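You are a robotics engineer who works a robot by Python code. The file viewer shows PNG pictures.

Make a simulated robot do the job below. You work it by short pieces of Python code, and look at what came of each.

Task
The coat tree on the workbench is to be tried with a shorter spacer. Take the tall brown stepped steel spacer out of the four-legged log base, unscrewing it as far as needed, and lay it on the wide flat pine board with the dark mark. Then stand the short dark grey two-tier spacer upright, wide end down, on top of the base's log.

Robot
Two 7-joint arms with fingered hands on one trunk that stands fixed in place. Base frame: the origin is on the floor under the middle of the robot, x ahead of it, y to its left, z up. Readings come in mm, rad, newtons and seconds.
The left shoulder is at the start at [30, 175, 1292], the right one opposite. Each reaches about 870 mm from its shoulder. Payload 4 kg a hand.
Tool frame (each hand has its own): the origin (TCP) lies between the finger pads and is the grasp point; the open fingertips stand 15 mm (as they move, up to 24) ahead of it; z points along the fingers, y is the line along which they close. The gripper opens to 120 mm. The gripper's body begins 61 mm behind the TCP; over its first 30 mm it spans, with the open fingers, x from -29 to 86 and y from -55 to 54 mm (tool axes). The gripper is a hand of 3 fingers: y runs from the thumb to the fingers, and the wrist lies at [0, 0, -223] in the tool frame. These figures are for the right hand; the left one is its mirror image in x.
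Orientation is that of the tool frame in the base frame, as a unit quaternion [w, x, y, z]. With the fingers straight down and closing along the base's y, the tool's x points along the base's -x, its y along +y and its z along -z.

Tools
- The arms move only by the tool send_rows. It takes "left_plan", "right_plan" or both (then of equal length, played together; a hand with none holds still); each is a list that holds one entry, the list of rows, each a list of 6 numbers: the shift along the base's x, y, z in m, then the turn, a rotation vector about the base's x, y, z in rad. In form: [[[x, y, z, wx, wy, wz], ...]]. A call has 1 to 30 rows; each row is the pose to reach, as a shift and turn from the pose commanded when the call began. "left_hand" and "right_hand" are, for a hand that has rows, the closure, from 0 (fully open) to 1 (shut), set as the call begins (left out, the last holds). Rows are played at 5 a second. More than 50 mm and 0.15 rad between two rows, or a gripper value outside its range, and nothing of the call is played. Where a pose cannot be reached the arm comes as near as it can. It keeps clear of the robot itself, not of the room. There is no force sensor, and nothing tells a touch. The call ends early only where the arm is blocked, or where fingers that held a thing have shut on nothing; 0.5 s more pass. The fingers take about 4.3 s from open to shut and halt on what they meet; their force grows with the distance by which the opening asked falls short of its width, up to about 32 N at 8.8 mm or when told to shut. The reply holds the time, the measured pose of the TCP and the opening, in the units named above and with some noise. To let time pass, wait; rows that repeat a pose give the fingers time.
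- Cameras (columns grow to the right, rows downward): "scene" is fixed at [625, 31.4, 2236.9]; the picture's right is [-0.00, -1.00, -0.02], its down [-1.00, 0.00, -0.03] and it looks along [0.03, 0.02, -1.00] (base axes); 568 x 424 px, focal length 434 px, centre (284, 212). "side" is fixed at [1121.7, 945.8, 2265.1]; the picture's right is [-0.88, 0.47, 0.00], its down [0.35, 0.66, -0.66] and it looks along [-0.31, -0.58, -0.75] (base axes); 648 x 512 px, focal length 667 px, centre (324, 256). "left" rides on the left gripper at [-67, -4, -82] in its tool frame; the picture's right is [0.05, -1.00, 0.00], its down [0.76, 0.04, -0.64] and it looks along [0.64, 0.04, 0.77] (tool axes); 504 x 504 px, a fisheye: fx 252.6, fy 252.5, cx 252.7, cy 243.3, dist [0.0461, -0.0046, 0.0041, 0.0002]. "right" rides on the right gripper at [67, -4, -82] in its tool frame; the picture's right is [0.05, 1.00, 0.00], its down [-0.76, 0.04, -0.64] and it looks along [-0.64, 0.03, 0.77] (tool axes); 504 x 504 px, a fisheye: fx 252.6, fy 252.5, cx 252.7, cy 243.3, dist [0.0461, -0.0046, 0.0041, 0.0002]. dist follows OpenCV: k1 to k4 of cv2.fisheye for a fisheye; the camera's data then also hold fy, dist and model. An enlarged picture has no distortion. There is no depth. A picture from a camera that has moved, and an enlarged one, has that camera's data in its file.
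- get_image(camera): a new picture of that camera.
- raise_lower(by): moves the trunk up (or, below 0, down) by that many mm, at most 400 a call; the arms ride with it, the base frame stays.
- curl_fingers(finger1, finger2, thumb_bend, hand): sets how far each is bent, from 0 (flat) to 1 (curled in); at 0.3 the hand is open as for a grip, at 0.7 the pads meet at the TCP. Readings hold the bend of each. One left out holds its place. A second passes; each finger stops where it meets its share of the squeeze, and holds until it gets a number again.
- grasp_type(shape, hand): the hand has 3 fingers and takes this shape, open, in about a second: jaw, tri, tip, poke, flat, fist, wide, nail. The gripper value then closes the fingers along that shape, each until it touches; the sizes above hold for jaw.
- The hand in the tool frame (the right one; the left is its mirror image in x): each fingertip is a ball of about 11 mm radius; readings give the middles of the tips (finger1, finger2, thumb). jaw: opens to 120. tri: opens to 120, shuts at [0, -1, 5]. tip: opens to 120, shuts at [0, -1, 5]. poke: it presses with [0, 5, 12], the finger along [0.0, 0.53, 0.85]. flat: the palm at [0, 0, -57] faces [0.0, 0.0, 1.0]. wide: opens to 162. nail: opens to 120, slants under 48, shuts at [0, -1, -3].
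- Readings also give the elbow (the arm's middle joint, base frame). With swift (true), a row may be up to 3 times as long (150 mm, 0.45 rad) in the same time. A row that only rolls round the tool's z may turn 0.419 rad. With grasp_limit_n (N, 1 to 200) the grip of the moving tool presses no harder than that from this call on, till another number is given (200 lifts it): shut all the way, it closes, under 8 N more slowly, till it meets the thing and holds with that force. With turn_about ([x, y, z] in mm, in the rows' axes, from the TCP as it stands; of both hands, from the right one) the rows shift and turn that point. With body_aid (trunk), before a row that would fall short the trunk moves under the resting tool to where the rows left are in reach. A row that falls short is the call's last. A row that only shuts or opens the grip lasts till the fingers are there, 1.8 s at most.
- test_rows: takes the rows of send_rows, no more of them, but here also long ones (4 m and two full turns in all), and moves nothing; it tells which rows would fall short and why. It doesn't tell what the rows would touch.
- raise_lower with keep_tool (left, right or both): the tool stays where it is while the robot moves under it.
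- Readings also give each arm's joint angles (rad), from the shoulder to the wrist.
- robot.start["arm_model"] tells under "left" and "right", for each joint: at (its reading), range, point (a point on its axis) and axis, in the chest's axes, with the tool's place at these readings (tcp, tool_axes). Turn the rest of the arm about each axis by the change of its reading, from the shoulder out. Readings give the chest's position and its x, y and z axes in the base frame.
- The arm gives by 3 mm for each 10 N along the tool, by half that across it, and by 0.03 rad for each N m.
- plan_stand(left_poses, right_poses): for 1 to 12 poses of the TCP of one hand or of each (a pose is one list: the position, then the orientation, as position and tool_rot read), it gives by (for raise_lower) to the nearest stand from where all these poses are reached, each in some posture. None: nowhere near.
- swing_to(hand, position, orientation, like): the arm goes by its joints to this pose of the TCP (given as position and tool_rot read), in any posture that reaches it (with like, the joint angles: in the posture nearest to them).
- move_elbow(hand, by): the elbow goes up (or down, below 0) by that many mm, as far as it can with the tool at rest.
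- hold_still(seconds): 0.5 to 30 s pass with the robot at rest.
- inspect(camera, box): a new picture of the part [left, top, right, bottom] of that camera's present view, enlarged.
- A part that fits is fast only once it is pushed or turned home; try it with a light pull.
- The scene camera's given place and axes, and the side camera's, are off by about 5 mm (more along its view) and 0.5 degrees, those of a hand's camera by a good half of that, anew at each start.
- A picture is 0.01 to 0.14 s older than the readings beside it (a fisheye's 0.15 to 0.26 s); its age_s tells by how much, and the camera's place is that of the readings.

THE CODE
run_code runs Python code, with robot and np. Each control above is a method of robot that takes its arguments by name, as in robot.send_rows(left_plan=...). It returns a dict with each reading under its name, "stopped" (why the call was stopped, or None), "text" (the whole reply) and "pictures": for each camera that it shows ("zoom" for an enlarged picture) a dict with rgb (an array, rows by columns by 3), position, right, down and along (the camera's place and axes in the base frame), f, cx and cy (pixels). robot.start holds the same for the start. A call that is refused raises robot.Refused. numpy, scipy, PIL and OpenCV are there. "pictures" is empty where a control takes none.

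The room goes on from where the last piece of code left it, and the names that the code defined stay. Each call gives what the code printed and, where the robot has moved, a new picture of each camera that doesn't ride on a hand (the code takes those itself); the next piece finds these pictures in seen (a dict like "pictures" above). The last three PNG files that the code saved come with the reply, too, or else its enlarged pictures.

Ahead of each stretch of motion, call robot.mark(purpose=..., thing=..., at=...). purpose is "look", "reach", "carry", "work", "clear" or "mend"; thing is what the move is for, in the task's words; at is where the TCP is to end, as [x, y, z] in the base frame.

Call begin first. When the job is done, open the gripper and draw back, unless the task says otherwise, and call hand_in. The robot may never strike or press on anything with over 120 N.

Request:
begin()

```text
The code runs in /workdir/runs/start0.
t: 0.0
left_position: [455.8, 305.2, 1476.2]
left_tool_rot: [0.0, 0.001, 1.0, 0.0]
left_finger_gap: 119.9
left_shape: jaw
left_bend: [0.3, 0.3, 0.3]
left_fingertips: [[-15.1, 70.8, 5.2], [14.7, 71.2, 5.1], [0.7, -71.4, 3.0]]
left_joint angles: [-0.096, 0.332, -0.089, 0.946, -0.335, 1.854, 1.485]
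left_elbow: [173.3, 269.8, 1579.1]
right_position: [426.8, -134.4, 1482.5]
right_tool_rot: [0.0, -0.001, 1.0, 0.001]
right_finger_gap: 119.9
right_shape: jaw
right_bend: [0.3, 0.3, 0.3]
right_fingertips: [[15.3, 69.8, 4.7], [-15.3, 69.6, 4.8], [0.0, -71.0, 3.5]]
right_joint angles: [-0.297, 0.307, 0.187, 1.164, -0.379, 1.826, -1.159]
right_elbow: [156.0, -236.6, 1595.6]
trunk travel left (down, up): [-353.0, 187.0]
chest position: [1.0, -1.1, 1291.1]
chest axes: [[1.0, -0.0002, -0.0003], [0.0002, 1.0, 0.0], [0.0003, 0.0, 1.0]]
at 0 s; pictures: scene, side
```

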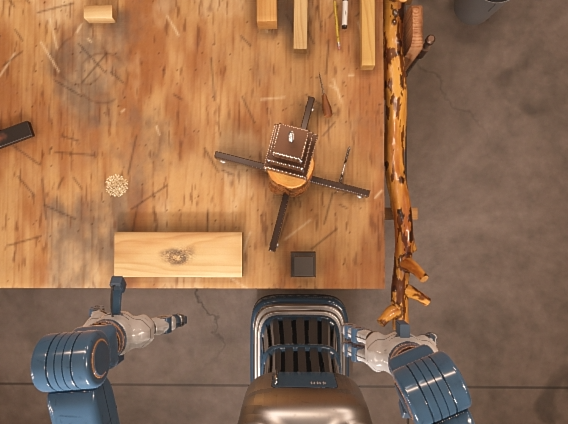

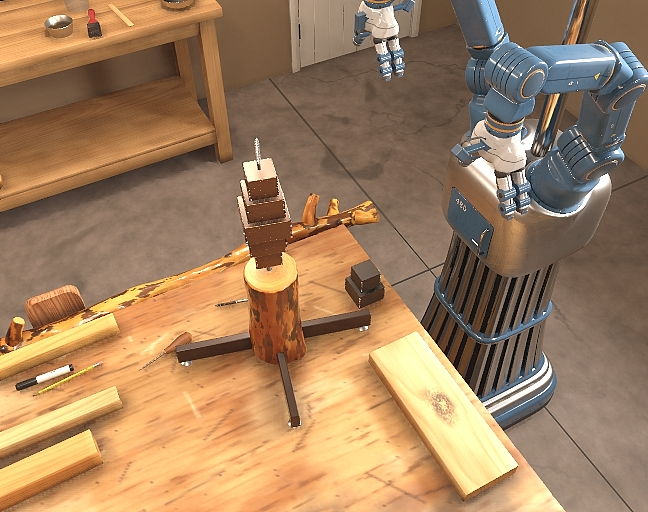

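```python
from PIL import Image
print(robot.start.keys())
print(robot.start["arm_model"])
def save(p,name): Image.fromarray(p['rgb']).save(name)
def meta(p): return {k:v for k,v in p.items() if k!='rgb'}
for k,p in robot.start['pictures'].items(): print(k, meta(p))
z1=robot.inspect(camera='side',box=[200,125,330,295])['pictures']['zoom']; save(z1,'z1.png'); print(meta(z1), z1['rgb'].shape)
z2=robot.inspect(camera='scene',box=[245,110,335,200])['pictures']['zoom']; save(z2,'z2.png'); print(meta(z2), z2['rgb'].shape)
z3=robot.inspect(camera='side',box=[165,225,405,445])['pictures']['zoom']; save(z3,'z3.png'); print(meta(z3), z3['rgb'].shape)
```

```text
dict_keys(['stopped', 'text', 't', 'left_position', 'left_tool_rot', 'left_finger_gap', 'left_shape', 'left_bend', 'left_fingertips', 'left_joint angles', 'left_elbow', 'right_position', 'right_tool_rot', 'right_finger_gap', 'right_shape', 'right_bend', 'right_fingertips', 'right_joint angles', 'right_elbow', 'trunk travel left (down, up)', 'chest position', 'chest axes', 'pictures', 'arm_model'])
{'left': {'at': [-0.09547, 0.33126, -0.08814, 0.94544, -0.33528, 1.85441, 1.48615], 'range': [[-2.25147, 2.25147], [-1.46608, 2.05949], [-2.56563, 2.56563], [0.03491, 2.56563], [-2.86234, 2.86234], [-2.00713, 2.00713], [-3.00197, 3.00197]], 'point': [[29.6, 120.1, -150.1], [29.5, 175.0, 0.2], [61.8, 204.4, 90.0], [171.3, 269.1, 288.5], [254.8, 288.1, 348.7], [454.6, 305.0, 407.2], [454.7, 305.0, 337.2]], 'axis': [[-0.0003, 0.3429, 0.9394], [0.0955, 0.9351, -0.3413], [-0.3235, -0.2951, -0.8991], [0.0122, 0.9487, -0.3158], [-0.9565, -0.081, -0.2803], [-0.0844, 0.9964, 0.0001], [-0.0006, -0.0001, 1.0]], 'slides': [False, False, False, False, False, False, False], 'tcp': [454.7, 305.0, 184.7], 'tool_axes': [[-1.0, 0.0002, -0.0006], [0.0002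, 1.0, 0.0001], [0.0006, 0.0001, -1.0]]}, 'right': {'at': [-0.29653, 0.30665, 0.1871, 1.16483, -0.37786, 1.82527, -1.15942], 'range': [[-2.25147, 2.25147], [-1.46608, 2.05949], [-2.56563, 2.56563], [0.03491, 2.56563], [-2.86234, 2.86234], [-2.00713, 2.00713], [-3.00197, 3.00197]], 'point': [[29.6, -120.2, -150.1], [29.5, -175.0, 0.2], [58.3, -199.4, 92.6], [155.8, -237.3, 303.9], [240.6, -214.9, 361.1], [425.9, -134.1, 413.7], [425.9, -134.1, 343.7]], 'axis': [[0.0003, 0.3429, -0.9394], [-0.2922, 0.8984, 0.3279], [0.2884, -0.2441, 0.9259], [-0.4568, 0.8148, 0.3571], [0.8871, 0.3868, 0.2521], [-0.3997, 0.9167, 0.0], [0.0003, 0.0002, -1.0]], 'slides': [False, False, False, False, False, False, False], 'tcp': [426.0, -134.0, 191.1], 'tool_axes': [[-1.0, 0.0003, -0.0003], [0.0003, 1.0, 0.0002], [0.0003, 0.0002, -1.0]]}}
scene {'position': array([ 625. ,   31.4, 2236.9]), 'right': array([-2.000e-04, -9.998e-01, -2.140e-02]), 'down': array([-9.996e-01,  8.000e-04, -2.830e-02]), 'along': array([ 0.0283,  0.0214, -0.9994]), 'f': 434.1, 'cx': 284.0, 'cy': 212.0, 'age_s': 0.072}
right {'position': array([ 359.6, -137.8, 1564.2]), 'right': array([-0.0542,  0.9986, -0.0019]), 'down': array([0.7646, 0.0427, 0.6431]), 'along': array([ 0.6423,  0.0335, -0.7658]), 'f': 252.6, 'cx': 252.7, 'cy': 243.3, 'fy': 252.5, 'dist': array([ 0.0461, -0.0046,  0.0041,  0.0002]), 'model': 'fisheye', 'age_s': 0.189}
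left {'position': array([ 522.9,  302.1, 1556.7]), 'right': array([-0.0555, -0.9984, -0.0027]), 'down': array([-0.7635,  0.0408,  0.6445]), 'along': array([-0.6434,  0.0378, -0.7646]), 'f': 252.6, 'cx': 252.7, 'cy': 243.3, 'fy': 252.5, 'dist': array([ 0.0461, -0.0046,  0.0041,  0.0002]), 'model': 'fisheye', 'age_s': 0.221}
side {'position': array([1121.7,  945.8, 2265.1]), 'right': array([-0.8808,  0.4736,  0.    ]), 'down': array([ 0.3542,  0.6588, -0.6637]), 'along': array([-0.3143, -0.5846, -0.748 ]), 'f': 666.9, 'cx': 324.0, 'cy': 256.0, 'age_s': 0.09}
{'position': array([1121.7,  945.8, 2265.1]), 'right': array([-0.8808,  0.4736,  0.    ]), 'down': array([ 0.3542,  0.6588, -0.6637]), 'along': array([-0.3143, -0.5846, -0.748 ]), 'f': 2008.5, 'cx': 501.7, 'cy': 394.5, 'age_s': 0.09} (512, 648, 3)
{'position': array([ 625. ,   31.4, 2236.9]), 'right': array([-2.000e-04, -9.998e-01, -2.140e-02]), 'down': array([-9.996e-01,  8.000e-04, -2.830e-02]), 'along': array([ 0.0283,  0.0214, -0.9994]), 'f': 2045.3, 'cx': 255.7, 'cy': 480.5, 'age_s': 0.072} (424, 568, 3)
{'position': array([1121.7,  945.8, 2265.1]), 'right': array([-0.8808,  0.4736,  0.    ]), 'down': array([ 0.3542,  0.6588, -0.6637]), 'along': array([-0.3143, -0.5846, -0.748 ]), 'f': 1552.0, 'cx': 414.8, 'cy': 72.1, 'age_s': 0.09} (512, 648, 3)
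at 0 s; pictures: z1.png, z2.png, z3.png
```

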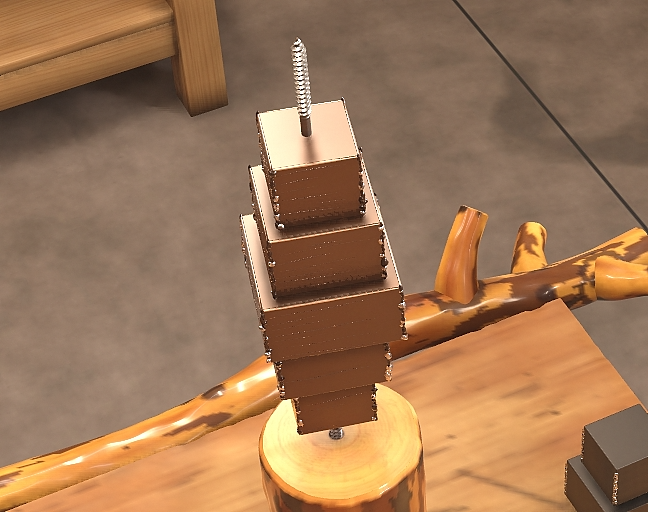

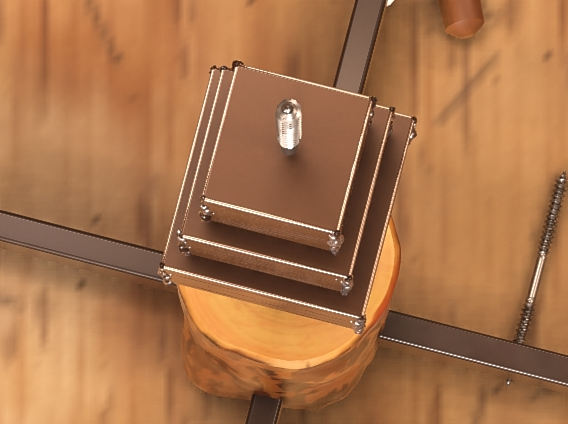

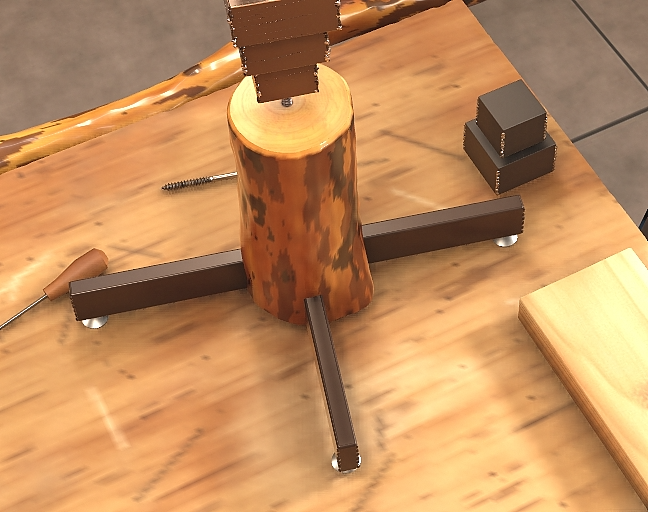

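```python
import cv2
def ray(p,u,v):
    if p.get('model')=='fisheye':
        K=np.array([[p['f'],0,p['cx']],[0,p['fy'],p['cy']],[0,0,1.]])
        x,y=cv2.fisheye.undistortPoints(np.array([[[u,v]]],float),K,np.array(p['dist'],float))[0,0]
    else:
        x=(u-p['cx'])/p['f']; y=(v-p['cy'])/p.get('fy',p['f'])
    d=x*np.array(p['right'])+y*np.array(p['down'])+np.array(p['along'])
    return np.array(p['position'],float), d/np.linalg.norm(d)
def tri(*obs):
    A=np.zeros((3,3));b=np.zeros(3);R=[]
    for p,u,v in obs:
        o,d=ray(p,u,v);M=np.eye(3)-np.outer(d,d);A+=M;b+=M@o;R.append((o,M))
    X=np.linalg.solve(A,b)
    return X.round(1),[round(float(np.linalg.norm(M@(X-o))),1) for o,M in R]
def onz(p,u,v,z):
    o,d=ray(p,u,v);return (o+d*(z-o[2])/d[2]).round(1)
def proj(p,X):
    q=np.array(X,float)-p['position'];c=np.array([q@p['right'],q@p['down'],q@p['along']])
    if p.get('model')=='fisheye':
        r=np.hypot(c[0],c[1]);th=np.arctan2(r,c[2]);k=p['dist'];td=th*(1+k[0]*th**2+k[1]*th**4+k[2]*th**6+k[3]*th**8)
        return np.array([p['cx']+p['f']*td*c[0]/r,p['cy']+p['fy']*td*c[1]/r])
    return np.array([p['cx']+p['f']*c[0]/c[2],p['cy']+p.get('fy',p['f'])*c[1]/c[2]])
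print('tip',tri((z1,298,39),(z2,288,106)))
print('stud base',tri((z1,307,134),(z2,290,150)))
print('top corners: ')
print(tri((z1,258,113),(z2,373,100)))
print(tri((z1,343,99),(z2,338,232)))
print(tri((z1,360,157),(z2,204,199)))
print(tri((z1,273,171),(z2,238,65)))
print('mid corners')
print(tri((z1,241,216),(z2,414,120)))
print(tri((z1,402,287),(z2,362,318)))
print(tri((z1,262,311),(z2,163,267)))
z4=robot.inspect(camera='side',box=[230,235,320,305])['pictures']['zoom']; save(z4,'z4.png')
z5=robot.inspect(camera='scene',box=[205,85,385,295])['pictures']['zoom']; save(z5,'z5.png')
z6=robot.inspect(camera='scene',box=[100,195,330,300])['pictures']['zoom']; save(z6,'z6.png')
```

```text
tip (array([ 777.2,   37.4, 1503. ]), [4.1, 4.1])
stud base (array([ 776.4,   36.8, 1426.8]), [3.5, 3.5])
top corners: 
(array([ 795.8,    3.9, 1427.4]), [3.8, 3.8])
(array([ 742.9,   18. , 1428.1]), [4.0, 4.0])
(array([ 756.6,   71.3, 1426.1]), [4.1, 4.1])
(array([ 809.9,   57.8, 1426.8]), [4.2, 4.2])
mid corners
(array([ 808.8,  -18.1, 1325. ]), [3.7, 3.7])
(array([ 718.2,    9.2, 1239. ]), [16.6, 16.6])
(array([ 787.3,   77. , 1306.8]), [41.6, 41.6])
at 0 s; pictures: z4.png, z5.png, z6.png
```

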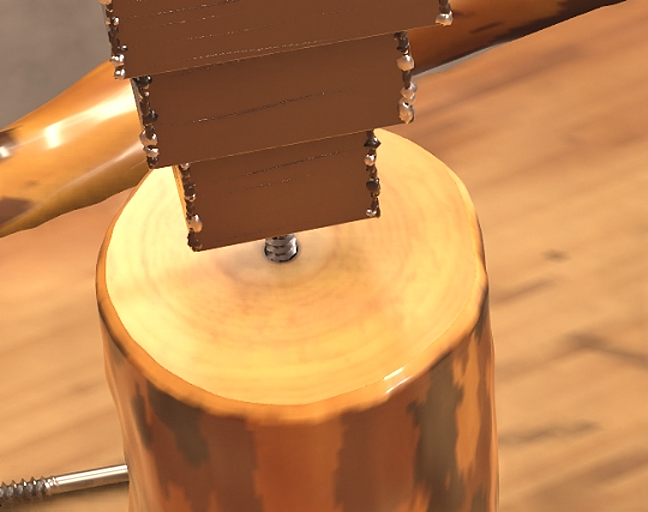

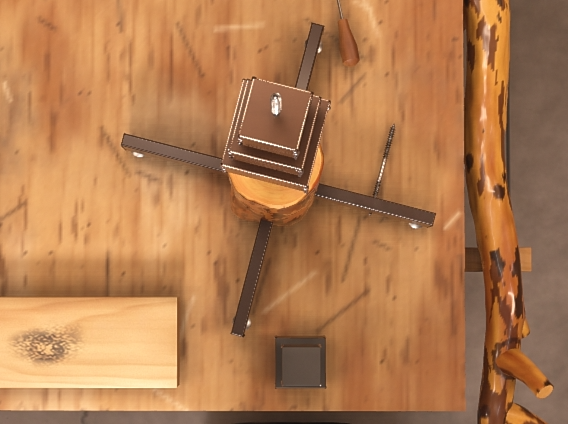

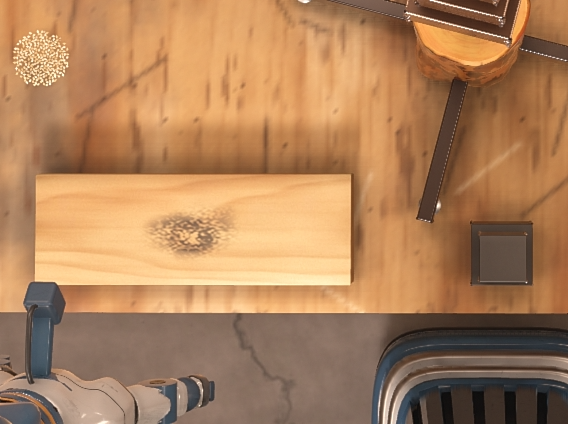

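```python
S0=robot.start['pictures']
print('legs')
print(tri((z3,70,283),(z5,324,25)), tri((z3,72,294),(z5,311,23)))
print(tri((z3,521,197),(z5,244,335)), tri((z3,523,207),(z5,232,333)))
print(tri((z3,337,447),(z5,126,134)), tri((z3,358,444),(z5,122,147)))
print('board', tri((z3,519,297),(z6,351,174)), tri((z3,632,248),(z6,351,284)))
print(tri((S0['side'],463,497),(z6,36,174)), tri((S0['side'],517,464),(z6,35,285)))
print('small top', tri((z3,478,96),(z6,528,235)), tri((z3,521,79),(z6,528,282)), tri((z3,547,111),(z6,480,282)), tri((z3,503,130),(z6,480,235)))
r0=robot.get_image(camera='right')['pictures']['right']; save(r0,'r0.png')
l0=robot.get_image(camera='left')['pictures']['left']; save(l0,'l0.png')
z7=robot.inspect(camera='side',box=[335,250,395,315])['pictures']['zoom']; save(z7,'z7.png')
```

```text
legs
(array([1011.8,  -32.6,  904.2]), [5.6, 5.6]) (array([1014.2,  -13.1,  910.7]), [4.3, 4.3])
(array([537. ,  90.6, 896.9]), [6.8, 6.8]) (array([542.3, 107.6, 902.1]), [4.5, 4.5])
(array([847.8, 270. , 902.3]), [3.5, 3.5]) (array([828.1, 276.3, 901.1]), [3.4, 3.4])
board (array([596.9, 193.6, 880. ]), [4.1, 4.1]) (array([456.1, 194.6, 875.2]), [5.7, 5.7])
(array([600.5, 596.8, 873.6]), [0.2, 0.2]) (array([458.3, 594.4, 880.9]), [1.5, 1.5])
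small top (array([523.7, -27.1, 939.6]), [5.1, 5.1]) (array([467.1, -27.1, 937.9]), [5.0, 5.0]) (array([467.7,  30.6, 941.9]), [4.7, 4.7]) (array([524.2,  30.5, 941.2]), [4.5, 4.5])
at 0 s; pictures: r0.png, l0.png, z7.png
```

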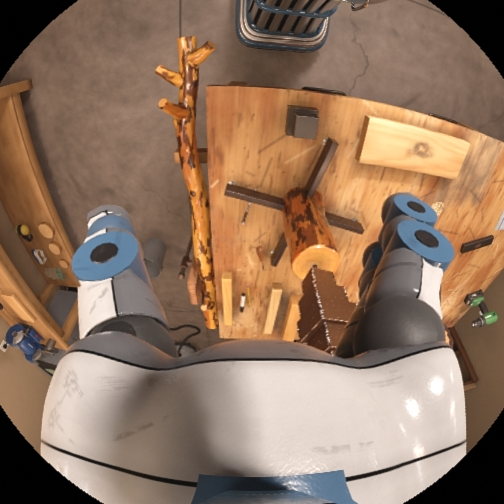

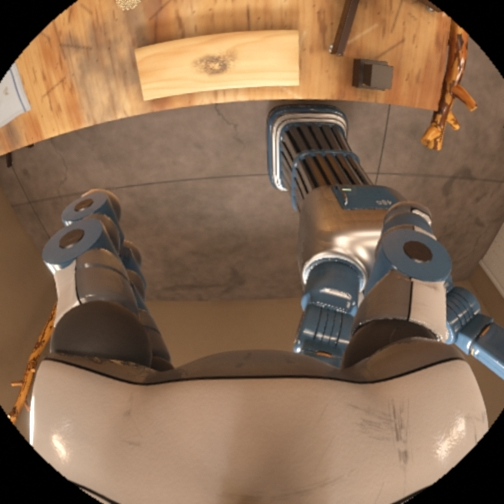

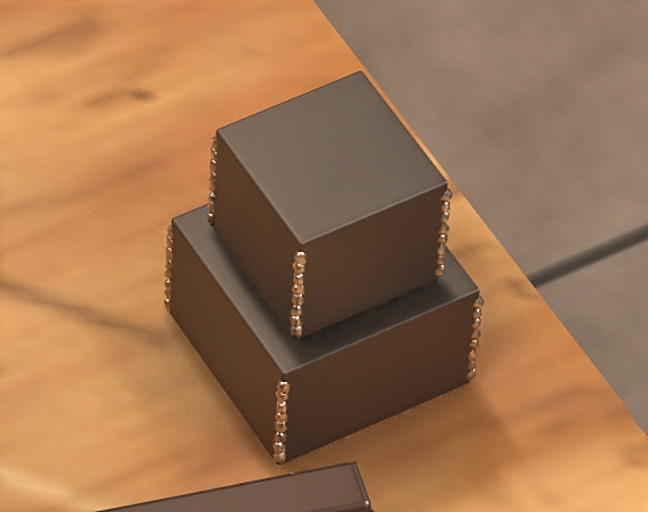

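```python
r1=robot.inspect(camera='right',box=[270,225,380,345])['pictures']['zoom']; save(r1,'r1.png'); print(meta(r1))
r2=robot.inspect(camera='right',box=[215,85,385,255])['pictures']['zoom']; save(r2,'r2.png')
l1=robot.inspect(camera='left',box=[270,0,410,120])['pictures']['zoom']; save(l1,'l1.png')
```

```text
{'position': array([ 359.6, -137.8, 1564.2]), 'right': array([-0.0542,  0.9986, -0.0019]), 'down': array([0.7646, 0.0427, 0.6431]), 'along': array([ 0.6423,  0.0335, -0.7658]), 'f': 938.4, 'cx': -49.8, 'cy': 73.2, 'age_s': 0.189}
at 0 s; pictures: r1.png, r2.png, l1.png
```

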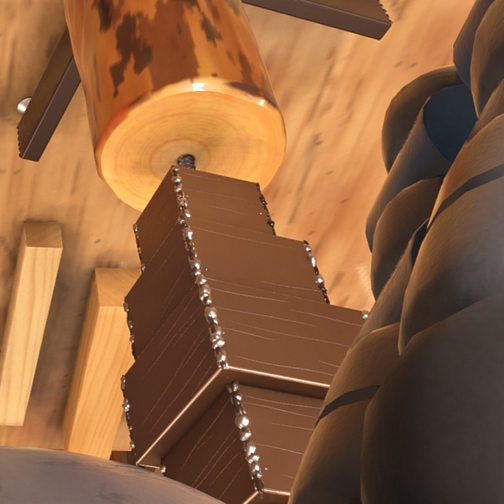

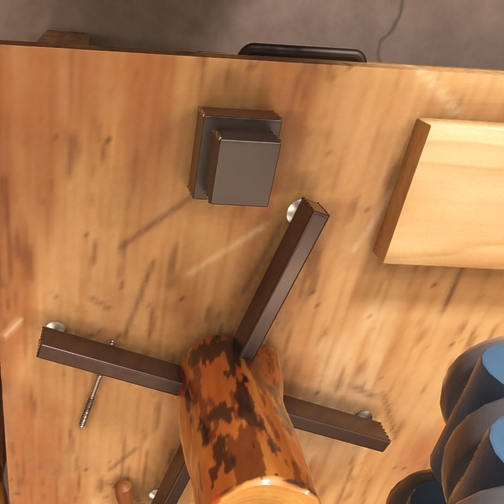

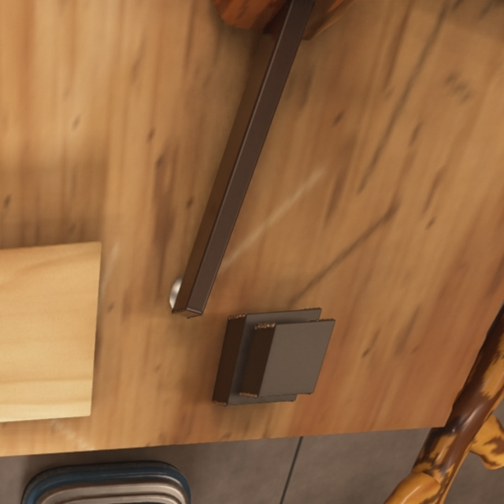

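```python
from scipy.spatial.transform import Rotation as Rot
from scipy.optimize import least_squares
for p in (z1,z3,z4,z7,S0['side']): p['cam']='side'
for p in (z2,z5,z6,S0['scene']): p['cam']='scene'
for p in (r0,r1,r2): p['cam']='right'
for p in (l0,l1): p['cam']='left'
OBS={
'sA':[(z7,217,130),(z6,528,235),(r2,213,204),(l1,334,320)],
'sB':[(z7,361,70),(z6,528,282),(r2,222,139),(l1,313,393)],
'sC':[(z7,447,183),(z6,480,282),(r2,280,143),(l1,258,396)],
'sD':[(z7,303,244),(z6,480,235),(r2,269,207),(l1,275,324)],
'b1':[(z3,519,297),(z6,351,174),(r2,385,263),(l1,101,241)],
'b2':[(z3,632,248),(z6,351,284),(r2,430,120),(l1,91,415)],
'leg1':[(z3,521,197),(z5,244,335),(r2,312,208),(l1,203,313)],
'leg2':[(z3,523,207),(z5,232,333),(r2,329,215),(l1,186,309)],
'leg3':[(z3,337,447),(z5,126,134),(r2,384,451)],
'leg4':[(z3,70,283),(z5,324,25),(r1,18,156)],
'hole':[(z4,281,251),(r1,186,160)],
'bot':[(z4,379,217),(r1,259,183)],
'm1':[(z2,362,318),(r1,224,368)],
'm2':[(z2,414,120),(r1,137,464),(z1,241,216)],
'm3':[(z2,163,267),(z1,402,287)],
'm4':[(z2,213,69),(z1,262,311)],
'tip':[(z1,298,39),(z2,288,106)],
'sb':[(z1,307,134),(z2,290,150)],
't1':[(z1,258,113),(z2,373,100)],
't2':[(z1,343,99),(z2,338,232)],
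't3':[(z1,360,157),(z2,204,199)],
't4':[(z1,273,171),(z2,238,65)],
}
CAMS=['scene','side','right','left']
COR={c:np.zeros(6) for c in CAMS}
def cor(p,c=None):
    c=COR[p['cam']] if c is None else c
    M=np.array([p['right'],p['down'],p['along']]).T
    M2=M@Rot.from_rotvec(c[3:]).as_matrix()
    q=dict(p);q['position']=p['position']+M@c[:3];q['right'],q['down'],q['along']=M2.T
    return q
def bundle():
    names=list(OBS); X0=np.array([tri(*OBS[n])[0] for n in names])
    def res(x):
        cs={c:x[6*i:6*i+6] for i,c in enumerate(CAMS)};X=x[24:].reshape(-1,3);r=[]
        for c in CAMS:
            s=1 if c in('scene','side') else .55
            r+=list(cs[c][:3]/(np.array([3.5,3.5,6])*s))+list(cs[c][3:]/(0.006*s))
        for n,P in zip(names,X):
            for p,u,v in OBS[n]: r+=list((proj(cor(p,cs[p['cam']]),P)-[u,v])/1.3)
        return np.array(r)
    s=least_squares(res,np.r_[np.zeros(24),X0.ravel()],x_scale='jac')
    for i,c in enumerate(CAMS): COR[c]=s.x[6*i:6*i+6]; print(c,COR[c].round(4))
    print('cost',s.cost,len(s.fun)-len(s.x))
    return dict(zip(names,s.x[24:].reshape(-1,3)))
PT=bundle()
for n in PT: print(n,PT[n].round(1))
def zat(p,u,v,xy):
    o,d=ray(cor(p),u,v);t=((np.array(xy[:2])-o[:2])@d[:2])/(d[:2]@d[:2]);return (o+t*d).round(1)
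print('small: D lower',zat(z7,298,338,PT['sD']))
c=(PT['sA']+PT['sB']+PT['sC']+PT['sD'])/4;print(c)
for z in (895,890,885): print(z,[onz(cor(z7),*uv,z) for uv in [(173,219),(285,376),(479,291)]])
print('board bottom', zat(z3,518,318,PT['b1']), zat(r2,373,254,PT['b1']), zat(r2,416,118,PT['b2']))
print('board',[onz(cor(z6),*uv,PT['b1'][2]) for uv in [(36,174),(35,285),(190,233)]])
print('log',[onz(cor(z4),*uv,PT['hole'][2]) for uv in [(103,275),(483,260),(290,412),(420,147),(160,167)]])
```

```text
scene [-2.2540e-01 -9.3090e-01  1.1152e+00  7.0000e-04 -4.0000e-04  1.0000e-04]
side [-0.0693  0.2186  0.6081  0.0007 -0.0067 -0.0015]
right [-0.1128 -0.3558 -0.368  -0.     -0.0011  0.0023]
left [-6.750e-02  1.845e-01 -8.060e-01 -4.000e-04  6.000e-04 -8.000e-04]
cost 15.558743199628749 60
sA [531.  -26.3 945.2]
sB [475.1 -27.1 944.7]
sC [475.2  28.3 943.9]
sD [530.8  29.7 945.7]
b1 [602.5 191.8 883. ]
b2 [461.5 190.6 876.3]
leg1 [543.4  87.4 900.4]
leg2 [547.9 105.3 904.5]
leg3 [852.6 269.  905.7]
leg4 [1017.7  -36.1  902.4]
hole [ 782.4   35.7 1136.9]
bot [ 762.2   68.  1174.8]
m1 [ 724.8    4.  1326.4]
m2 [ 813.7  -19.4 1326. ]
m3 [ 747.8   92.9 1326.1]
m4 [ 837.    70.4 1326.4]
tip [ 781.9   36.  1503.7]
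sb [ 780.9   35.5 1427.6]
t1 [ 800.5    2.6 1428.1]
t2 [ 747.7   16.6 1429.1]
t3 [ 761.3   69.9 1427.1]
t4 [ 814.6   56.4 1427.5]
small: D lower [530.5  29.9 896.8]
[503.00356492   1.17489571 944.88511472]
895 [array([541.3, -35.7, 895. ]), array([541.6,  40.6, 895. ]), array([466.3,  39.9, 895. ])]
890 [array([539.2, -39.3, 890. ]), array([539.5,  37.3, 890. ]), array([463.9,  36.6, 890. ])]
885 [array([537.1, -42.9, 885. ]), array([537.4,  33.9, 885. ]), array([461.5,  33.3, 885. ])]
board bottom [602.7 191.6 843.5] [604.3 190.4 849.1] [464.4 189.6 844.6]
board [array([602.5, 593.4, 883. ]), array([461.9, 593.1, 883. ]), array([527.9, 395.9, 883. ])]
log [array([ 834.8,   18.6, 1136.9]), array([ 729. ,   68.3, 1136.9]), array([ 806.7,   94.6, 1136.9]), array([ 725.8,   17.1, 1136.9]), array([ 801.4,  -13.8, 1136.9])]
at 0 s; pictures: none, as the robot has not moved
```

```python
AX=np.array([781.2,36.3]); ZM=1301.
def Rside(yaw,pitch=0):
    # fingers horizontal along yaw (deg), tool x down; pitch>0 tilts fingers downward
    R0=Rot.from_matrix(np.array([[0,0,-1],[0,1,0],[1,0,0]]).T)
    return Rot.from_euler('z',yaw,degrees=True)*Rot.from_euler('y',pitch,degrees=True)*R0
def Pside(yaw,back,z):
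    a=np.radians(yaw);return np.array([AX[0]-back*np.cos(a),AX[1]-back*np.sin(a),z])
def q2R(q): return Rot.from_quat([q[1],q[2],q[3],q[0]])
def R2q(R): x,y,z,w=R.as_quat();return [w,x,y,z]
CMD={h:(np.array(robot.start[h+'_position'],float),q2R(robot.start[h+'_tool_rot'])) for h in('left','right')}
def rows(h,poses):
    P0,R0=CMD[h]
    return [[ [float(v) for v in np.r_[(np.array(P)-P0)/1000,(R*R0.inv()).as_rotvec()]] for P,R in poses]]
seq=[(Pside(-15,100,ZM),Rside(-15)),(Pside(-15,10,ZM),Rside(-15))]
for y in (0,15,25,30,35,38,41,44,20,0,-20,-40,-50,-55,-58,-61,-64): seq.append((Pside(y,10,ZM),Rside(y)))
print(robot.test_rows(left_plan=rows('left',seq))['text'])
za=robot.inspect(camera='side',box=[235,130,285,175])['pictures']['zoom']; save(za,'za.png')
zb=robot.inspect(camera='scene',box=[320,140,370,200])['pictures']['zoom']; save(zb,'zb.png')
zc=robot.inspect(camera='right',box=[292,242,336,286])['pictures']['zoom']; save(zc,'zc.png')
```

```text
left hand would fall short: row 10 (row 10: the arm is stretched; short by 1.0 mm and 0.052 rad; no clear posture reaches the last pose from here; it does with the tool turned by [0.332, 0.157, 0.367] rad about the base axes; with body_aid the robot looks for a place from which the rows are in reach)
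left fingertips at the last pose, as now bent (base frame): [[842.0, 72.0, 1316.0], [842.0, 72.0, 1286.0], [713.0, 11.0, 1301.0]]
at 0 s; pictures: scene, side, za.png, zb.png, zc.png
```

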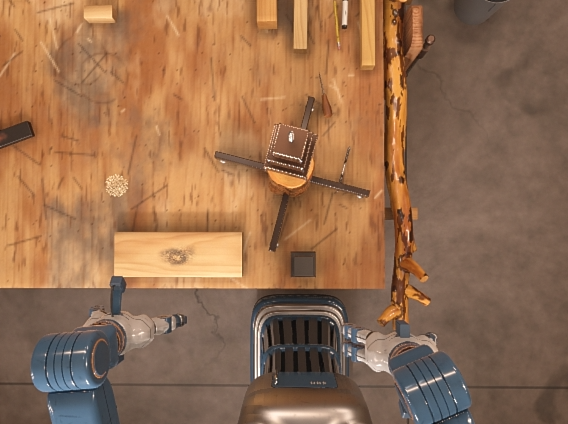

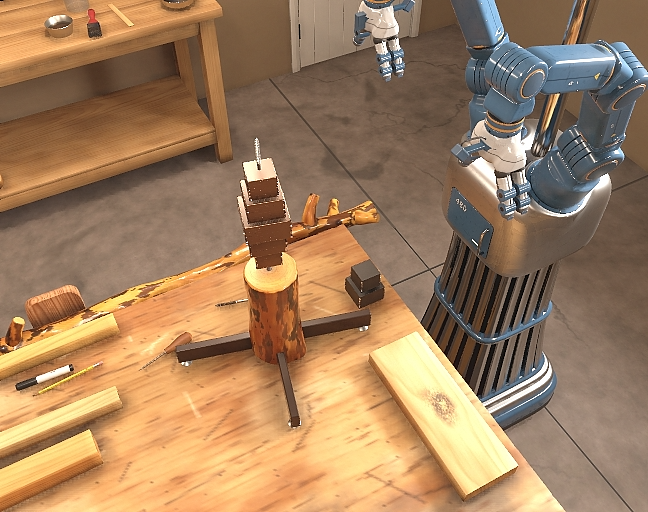

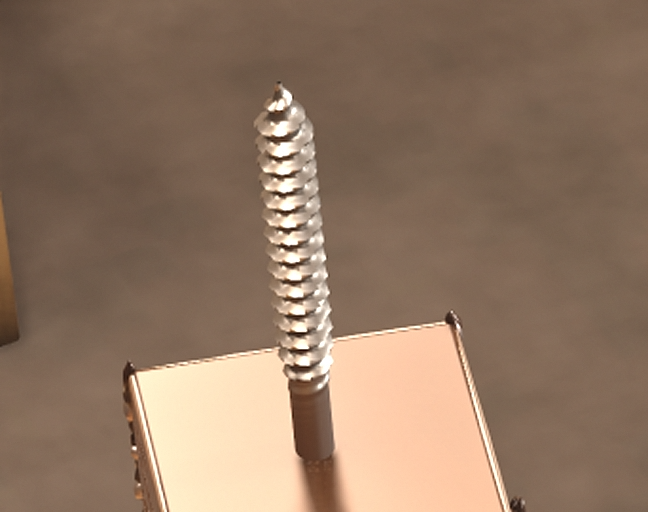

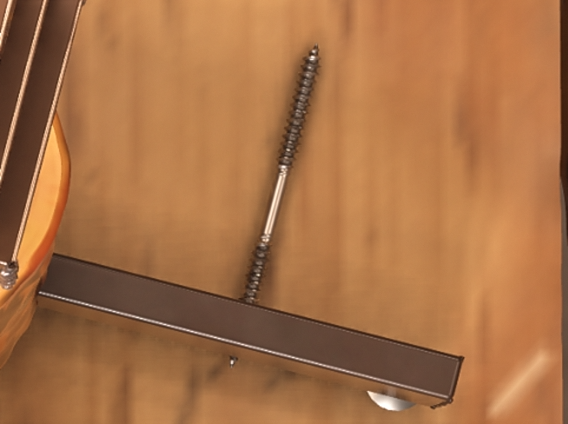

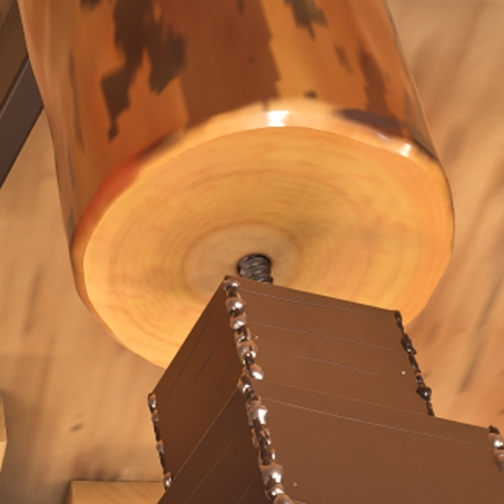

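```python
seq=[(Pside(-15,100,ZM),Rside(-15)),(Pside(-15,10,ZM),Rside(-15))]
for y in (0,15,25,30,35,20,0,-20,-40,-50,-55,-58,-61,-64): seq.append((Pside(y,10,ZM),Rside(y)))
r=robot.test_rows(left_plan=rows('left',seq));print(r['text'],r.keys())
AM=robot.start['arm_model']
def fk(h,q,chest=np.array([1.,-1.1,1291.1])):
    m=AM[h];R=Rot.identity();t=np.zeros(3);pts=[]
    for i in range(7):
        p=np.array(m['point'][i]);a=np.array(m['axis'][i]);Ri=Rot.from_rotvec(a*(q[i]-m['at'][i]))
        pts.append(R.apply(p)+t+chest)
        t=R.apply(p-Ri.apply(p))+t;R=R*Ri
    return R.apply(m['tcp'])+t+chest,R*Rot.from_matrix(np.array(m['tool_axes']).T),pts
def ik(h,P,R,q0,chest=np.array([1.,-1.1,1291.1])):
    rg=np.array(AM[h]['range']);q0=np.clip(q0,rg[:,0]+1e-3,rg[:,1]-1e-3)
    def f(q):
        p,r,_=fk(h,q,chest);return np.r_[(p-P),300*(r*R.inv()).as_rotvec(),2*(q-q0)]
    s=least_squares(f,q0,bounds=(rg[:,0],rg[:,1]));return s.x,np.linalg.norm(s.fun[:6])
from scipy.spatial.transform import Slerp
def bez(pts,t):
    pts=[np.array(p,float) for p in pts]
    while len(pts)>1: pts=[(1-t)*a+t*b for a,b in zip(pts[:-1],pts[1:])]
    return pts[0]
def slerp(a,b,t): return Rot.from_rotvec((b*a.inv()).as_rotvec()*t)*a
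P0,R0=CMD['left']
app=[(bez([P0,[540,200,1400],Pside(-15,190,ZM),Pside(-15,110,ZM)],t),slerp(R0,Rside(-15),t)) for t in np.linspace(0,1,15)[1:]]
q=np.array(AM['left']['at'])
for P,R in app[1::2]+seq[1:]:
    q,e=ik('left',P,R,q);print(P.round(),q.round(2),round(e,1),fk('left',q)[2][3].round())
```

```text
every row is in reach
left fingertips at the last pose, as now bent (base frame): [[842.0, 72.0, 1316.0], [842.0, 72.0, 1286.0], [713.0, 11.0, 1301.0]] dict_keys(['stopped', 'text', 'every row is in reach', 'left fingertips at the last pose, as now bent (base frame)', 'pictures'])
[ 490.  260. 1443.] [-0.13  0.23 -0.05  1.26 -0.32  1.45  1.59] 0.0 [ 139.  270. 1593.]
[ 523.  215. 1408.] [-0.16  0.17 -0.03  1.53 -0.35  1.04  1.68] 0.0 [ 121.  271. 1599.]
[ 553.  173. 1375.] [-0.2   0.17 -0.03  1.76 -0.46  0.63  1.82] 0.0 [ 120.  269. 1600.]
[ 583.  135. 1346.] [-0.46  0.24 -0.32  1.92 -0.77  0.2   2.16] 0.1 [ 136.  244. 1601.]
[ 612.  103. 1322.] [-0.82  0.46 -0.79  2.   -0.37 -0.3   1.9 ] 0.1 [ 165.  171. 1598.]
[ 643.   79. 1307.] [-0.77  0.66 -0.78  1.99 -0.25 -0.69  1.85] 0.0 [ 209.  130. 1571.]
[ 675.   65. 1301.] [-0.67  0.84 -0.73  1.89 -0.17 -1.    1.84] 0.0 [ 254.  105. 1531.]
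[ 772.   39. 1301.] [-0.55  1.04 -0.68  1.42 -0.17 -0.76  1.92] 0.0 [ 300.   93. 1473.]
[ 771.   36. 1301.] [-0.72  1.16 -0.82  1.4   0.39 -0.65  1.66] 0.0 [ 284.   35. 1461.]
[ 772.   34. 1301.] [-0.75  1.24 -0.78  1.25  1.06 -0.65  1.1 ] 0.1 [ 283.   13. 1441.]
[ 772.   32. 1301.] [-0.7   1.29 -0.67  1.06  1.38 -0.81  0.73] 0.0 [ 295.   14. 1420.]
[ 773.   31. 1301.] [-0.67  1.34 -0.62  0.92  1.5  -0.9   0.58] 0.0 [ 303.   14. 1402.]
[ 773.   31. 1301.] [-0.62  1.4  -0.57  0.75  1.59 -1.01  0.43] 0.0 [ 313.   15. 1377.]
[ 772.   33. 1301.] [-0.68  1.22 -0.6   1.16  1.16 -0.79  0.86] 0.0 [ 295.   29. 1437.]
[ 771.   36. 1301.] [-0.51  1.02 -0.43  1.4   0.39 -0.74  1.3 ] 0.0 [ 300.   98. 1475.]
[ 772.   40. 1301.] [-0.28  0.94 -0.28  1.4  -0.36 -0.72  1.72] 0.0 [ 311.  166. 1474.]
[ 774.   43. 1301.] [-0.18  1.02 -0.37  1.17 -1.02 -0.88  2.33] 0.0 [ 329.  186. 1443.]
[ 775.   44. 1301.] [-0.12  1.11 -0.42  0.95 -1.23 -1.03  2.58] 0.0 [ 343.  192. 1410.]
[ 775.   44. 1301.] [-0.08  1.19 -0.44  0.78 -1.3  -1.11  2.71] 0.0 [ 351.  196. 1384.]
[ 776.   45. 1301.] [-0.05  1.25 -0.45  0.64 -1.34 -1.16  2.8 ] 0.0 [ 357.  199. 1362.]
[ 776.   45. 1301.] [ 0.    1.35 -0.47  0.4  -1.38 -1.2   2.93] 0.1 [ 362.  205. 1325.]
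[ 777.   45. 1301.] [ 0.05  1.4  -0.37  0.28 -1.51 -1.22  3.  ] 7.4 [ 363.  210. 1305.]
at 0 s; pictures: scene, side
```

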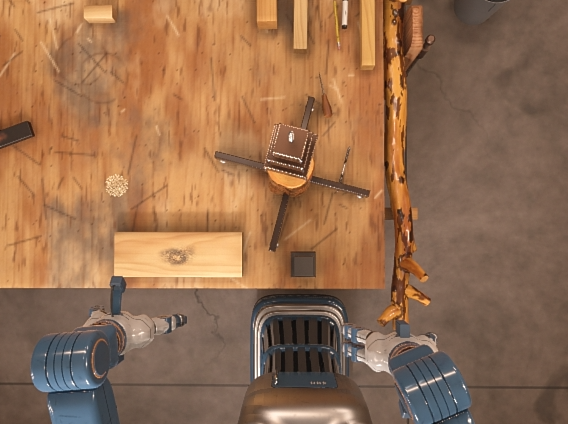

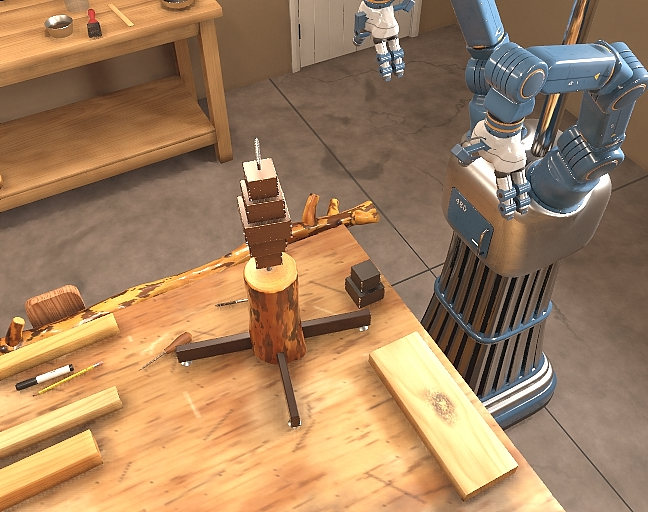

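```python
LAST={}
def go(left=None,right=None,lh=None,rh=None,quiet=False,**kw):
    a=dict(kw)
    if left: a['left_plan']=rows('left',left)
    if right: a['right_plan']=rows('right',right)
    if lh is not None: a['left_hand']=lh
    if rh is not None: a['right_hand']=rh
    r=robot.send_rows(**a)
    for h,s in(('left',left),('right',right)):
        if s:
            CMD[h]=(np.array(s[-1][0],float),s[-1][1])
            dP=np.array(r[h+'_position'])-CMD[h][0];dR=(q2R(r[h+'_tool_rot'])*CMD[h][1].inv()).as_rotvec()
            if not quiet: print(h,'t',r['t'],'pos',r[h+'_position'],'err',dP.round(1),dR.round(3),'gap',r[h+'_finger_gap'],'q',r[h+'_joint angles'],'chest',r['chest position'][2])
    if r['stopped']: print('STOPPED',r['text'])
    LAST.update(r);return r
def pic(cam,box=None,name=None):
    p=robot.inspect(camera=cam,box=[int(round(b)) for b in box])['pictures']['zoom'] if box is not None else robot.get_image(camera=cam)['pictures'][cam]
    p['cam']=cam
    if name: save(p,name)
    return p
def ease(n): 
    t=np.linspace(0,1,n+1)[1:];return 0.5*t+0.5*(3*t*t-2*t**3)
def chk(h,poses):
    P,R=CMD[h];m=[0,0]
    for p,r in poses:
        m=[max(m[0],np.linalg.norm(np.array(p)-P)),max(m[1],(r*R.inv()).magnitude())];P,R=np.array(p),r
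    return np.round(m,3)
Y0=-14.8
app=[(bez([P0,[540,200,1400],Pside(Y0,190,ZM),Pside(Y0,100,ZM)],t),slerp(R0,Rside(Y0),t)) for t in ease(14)]
print(chk('left',app))
robot.mark(purpose='reach',thing='tall brown stepped steel spacer',at=Pside(Y0,10,ZM).tolist())
r=go(left=app,lh=0);print(r['text'])
l2=pic('left',name='l2.png')
s1=pic('scene',[235,110,345,230],'s1.png')
```

```text
[37.515  0.141]
left t 4.0 pos [682.5, 59.2, 1300.5] err [-2.  -2.6 -0.5] [0.002 0.003 0.002] gap 119.9 q [-0.937, 1.19, -1.199, 1.862, -0.127, -1.044, 2.339] chest 1291.2
t: 4.0
left_position: [682.5, 59.2, 1300.5]
left_tool_rot: [0.7, 0.091, 0.702, -0.09]
left_finger_gap: 119.9
left_shape: jaw
left_bend: [0.3, 0.3, 0.3]
left_fingertips: [[-15.1, 70.8, 5.2], [14.7, 71.2, 5.1], [0.7, -71.4, 3.0]]
left_joint angles: [-0.937, 1.19, -1.199, 1.862, -0.127, -1.044, 2.339]
left_elbow: [242.1, -5.6, 1473.5]
right_position: [426.5, -134.5, 1482.4]
right_tool_rot: [0.0, -0.001, 1.0, 0.001]
right_finger_gap: 119.9
right_shape: jaw
right_bend: [0.3, 0.3, 0.3]
right_fingertips: [[15.3, 69.8, 4.7], [-15.3, 69.6, 4.8], [0.0, -71.0, 3.5]]
right_joint angles: [-0.297, 0.307, 0.187, 1.166, -0.377, 1.824, -1.159]
right_elbow: [156.0, -236.6, 1595.6]
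left joints allow a turn about the tool's z of: [6.283, -4.014]
trunk travel left (down, up): [-353.0, 187.0]
chest position: [0.7, -1.2, 1291.2]
chest axes: [[1.0, -0.0003, -0.0001], [0.0003, 1.0, 0.0001], [0.0001, -0.0001, 1.0]]
at 4 s; pictures: scene, side, l2.png, s1.png
```

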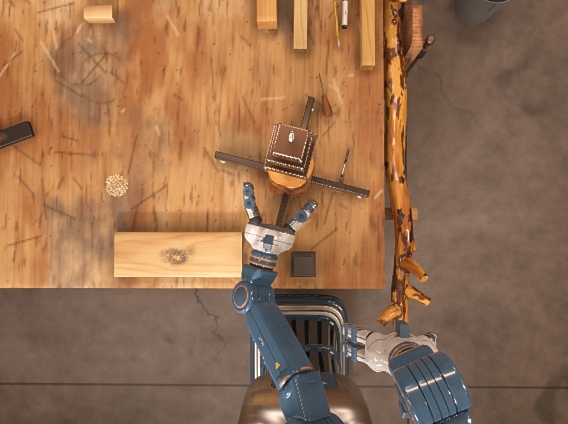

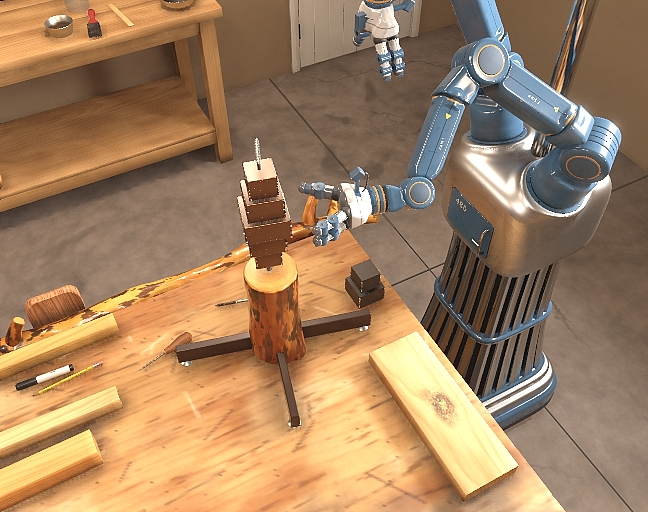

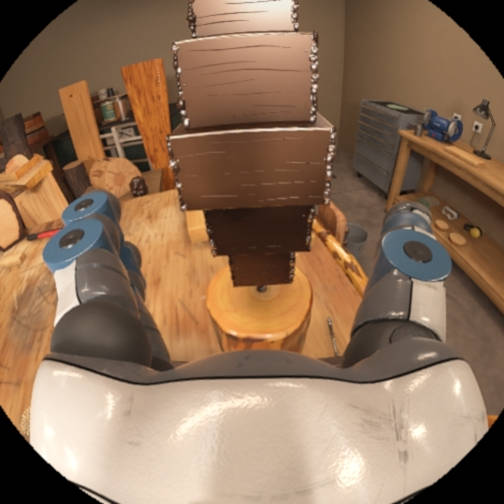

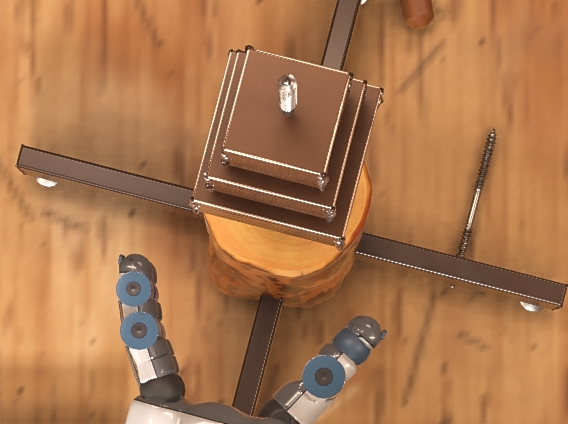

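```python
l3=pic('left',[150,20,350,220],'l3raw.png')
l4=pic('left',[195,215,325,345],'l4.png')
WID=[55.5,74,92,74,55.5]
def spacer_edges(ax,zb,yaw,W=None,H=50.7):
    W=W or WID;E=[];Rz=Rot.from_euler('z',yaw,degrees=True)
    for i,w in enumerate(W):
        c=[np.array([ax[0],ax[1],zb+H*i])+Rz.apply([sx*w/2,sy*w/2,0]) for sx,sy in((-1,-1),(-1,1),(1,1),(1,-1))]
        for k in range(4):
            E+=[(c[k],c[(k+1)%4]),(c[k]+[0,0,H],c[(k+1)%4]+[0,0,H]),(c[k],c[k]+[0,0,H])]
    return E
def overlay(p,E,name,sc=2,col=(0,255,0)):
    im=cv2.resize(p['rgb'],None,fx=sc,fy=sc,interpolation=cv2.INTER_CUBIC);q=cor(p)
    for a,b in E:
        pts=np.array([proj(q,a+(b-a)*t)*sc for t in np.linspace(0,1,6)])
        cv2.polylines(im,[pts.round().astype(np.int32)],False,col,1,cv2.LINE_AA)
    Image.fromarray(im).save(name)
overlay(l3,spacer_edges(AX,1174.5,Y0),'l3.png')
print(proj(cor(l4),PT['hole']),meta(l3))
```

```text
[245.06530431 280.76398887] {'position': array([ 601.7,   77.9, 1367.4]), 'right': array([-0.2543, -0.9655, -0.0546]), 'down': array([-0.6146,  0.2049, -0.7618]), 'along': array([ 0.7468, -0.1601, -0.6455]), 'f': 441.5, 'cx': 259.2, 'cy': 544.6, 'age_s': 0.234, 'cam': 'left'}
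at 4 s; pictures: l3raw.png, l4.png, l3.png
```

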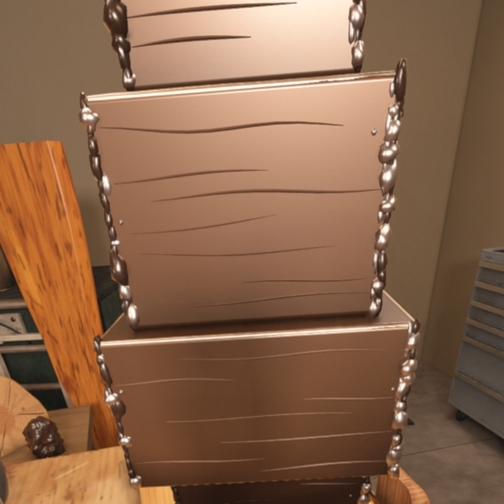

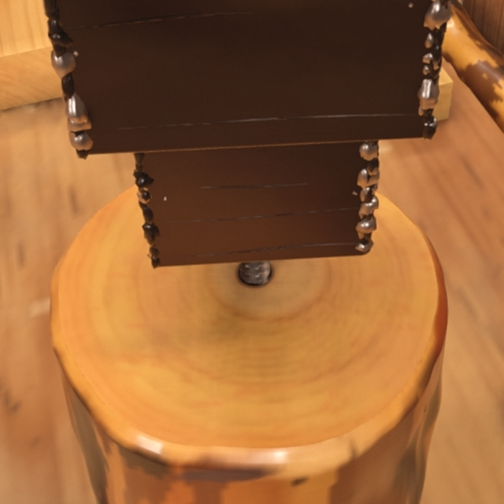

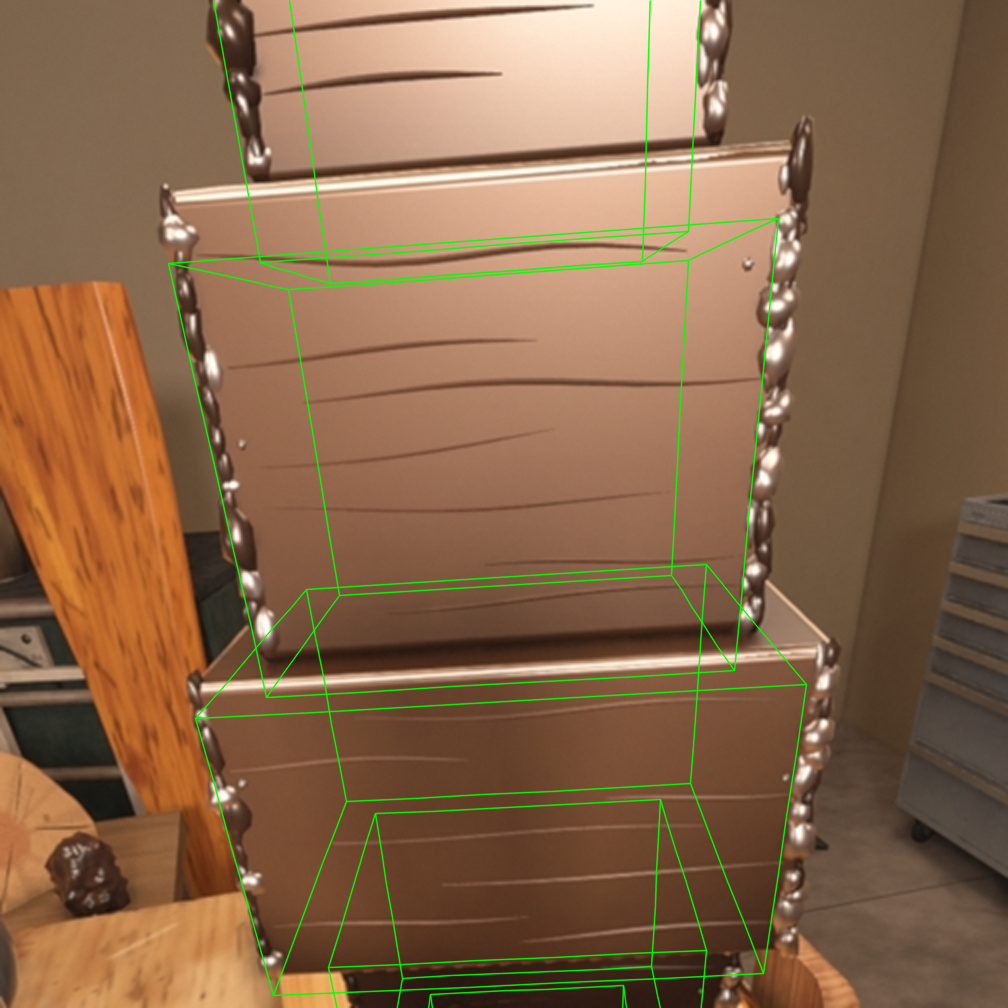

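```python
OBS['m3'].append((l3,99,342));OBS['m1'].append((l3,413,323));OBS['hole'].append((l4,255,273));OBS['bot'].append((l4,154,266))
OBS['u3']=[(l3,84,95),(z2,181,234),(z1,382,223)]
OBS['u1']=[(l3,401,70),(z2,351,279)]
OBS['bot2']=[(l4,367,253),(r1,174,167)]
OBS['mb3']=[(l3,137,486),(z1,406,336)]
PT=bundle()
for n in PT: print(n,PT[n].round(1),[ (proj(cor(p),PT[n])-[u,v]).round(1).tolist() for p,u,v in OBS[n]])
print('mid centre',(PT['m1']+PT['m2']+PT['m3']+PT['m4'])/4,'top',(PT['t1']+PT['t2']+PT['t3']+PT['t4'])/4)
ps=[robot.get_image(camera='scene') for i in range(4)]
print([p.get('left_position') for p in ps])
```

```text
scene [ 0.1319 -0.2326  0.0674 -0.0009  0.0004  0.0016]
side [-6.8720e-01 -1.9265e+00  7.5160e-01  1.7000e-03 -5.2000e-03 -6.0000e-04]
right [-4.0080e-01 -2.3700e-01 -3.7791e+00  1.1000e-03 -2.4000e-03  3.0000e-03]
left [-9.1330e-01  3.0702e+00 -1.6200e-02  4.0000e-04  2.4000e-03  3.0000e-03]
cost 20.96248686000108 74
sA [528.1 -27.4 948.6] [[0.3, 0.1], [-1.8, -0.3], [-1.0, -0.8], [0.9, -0.5]]
sB [472.3 -28.1 948.1] [[0.3, -0.2], [-1.1, -0.6], [-0.8, -0.4], [0.0, -0.6]]
sC [472.5  27.3 947.3] [[-0.2, 0.0], [0.6, -0.8], [1.1, -1.0], [0.3, -0.1]]
sD [528.   28.6 949. ] [[-0.2, 0.0], [-0.6, -0.1], [0.4, -0.7], [0.6, 0.1]]
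b1 [599.9 190.3 886. ] [[1.0, 0.5], [-0.0, 0.0], [-0.2, 0.4], [0.7, -0.1]]
b2 [459.1 189.3 879.4] [[-1.1, 0.6], [1.3, 1.3], [0.5, 1.0], [-0.6, 0.9]]
leg1 [540.7  86.1 903.5] [[-2.2, -0.5], [0.3, 1.2], [0.2, 0.7], [-1.2, 0.9]]
leg2 [545.2 104.  907.6] [[0.7, 0.4], [0.4, 0.3], [-0.1, 0.4], [0.3, -0.1]]
leg3 [849.9 267.  908.3] [[1.2, 0.1], [-0.5, -0.4], [-1.4, 0.8]]
leg4 [1014.3  -38.   905.2] [[-0.9, -0.1], [1.0, 0.8], [1.0, -0.2]]
hole [ 779.6   33.8 1139.5] [[-0.0, -0.2], [-0.5, -0.3], [-0.4, 0.0]]
bot [ 759.5   66.4 1177.6] [[0.1, -0.1], [-0.6, 0.4], [-0.3, 0.2]]
m1 [ 722.4    2.8 1329.2] [[0.2, -0.1], [0.5, 0.6], [0.3, 0.5]]
m2 [ 811.   -20.7 1328.5] [[0.4, -0.5], [-0.0, 0.1], [1.1, 0.3]]
m3 [ 745.4   91.4 1329.3] [[0.1, 0.0], [-0.4, -0.6], [-0.2, 0.2]]
m4 [ 834.4   68.9 1329. ] [[0.4, -0.7], [1.1, 0.1]]
tip [ 779.6   34.8 1506.5] [[-0.9, -0.1], [-0.3, 0.5]]
sb [ 778.5   34.3 1430.4] [[0.9, 0.1], [0.3, -0.5]]
t1 [7.9800e+02 1.4000e+00 1.4309e+03] [[0.5, 0.1], [0.2, -0.3]]
t2 [ 745.3   15.5 1432. ] [[-0.1, -0.0], [-0.0, 0.1]]
t3 [ 758.9   68.6 1429.9] [[-0.6, -0.1], [-0.2, 0.3]]
t4 [ 812.2   55.  1430.2] [[-0.9, -0.1], [-0.3, 0.5]]
u3 [ 752.3   80.4 1380.9] [[-0.4, 0.2], [0.1, 0.5], [-1.0, -0.6]]
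u1 [ 733.3    9.3 1380.8] [[0.3, 0.0], [-0.4, -0.2]]
bot2 [ 745.1   12.1 1179.9] [[-0.0, -0.5], [0.3, -1.0]]
mb3 [ 743.9   91.6 1280.7] [[0.3, -0.4], [0.7, 0.7]]
mid centre [ 778.29540781   35.61606948 1329.01439486] top [ 778.61521619   35.12978746 1430.75198391]
[None, None, None, None]
at 4 s; pictures: none, as the robot has not moved
```

```python
AX=np.array([780.,36.]);ZM=1304.5
r=go(left=[(Pside(Y0,b,ZM),Rside(Y0)) for b in (80,55,32,16,10)])
s2=pic('scene',[245,110,335,200],'s2.png')
l5=pic('left',name='l5.png')
print(meta(l5))
```

```text
left t 5.5 pos [765.7, 39.1, 1305.7] err [-4.6  0.5  1.2] [0.002 0.004 0.002] gap 119.5 q [-0.773, 1.276, -1.145, 1.449, -0.133, -0.803, 2.379] chest 1290.8
{'position': array([ 685.7,   55.7, 1371.7]), 'right': array([-0.2523, -0.966 , -0.0556]), 'down': array([-0.6145,  0.2043, -0.7621]), 'along': array([ 0.7475, -0.1581, -0.6451]), 'f': 252.6, 'cx': 252.7, 'cy': 243.3, 'fy': 252.5, 'dist': array([ 0.0461, -0.0046,  0.0041,  0.0002]), 'model': 'fisheye', 'age_s': 0.22, 'cam': 'left'}
at 5 s; pictures: scene, side, s2.png, l5.png
```

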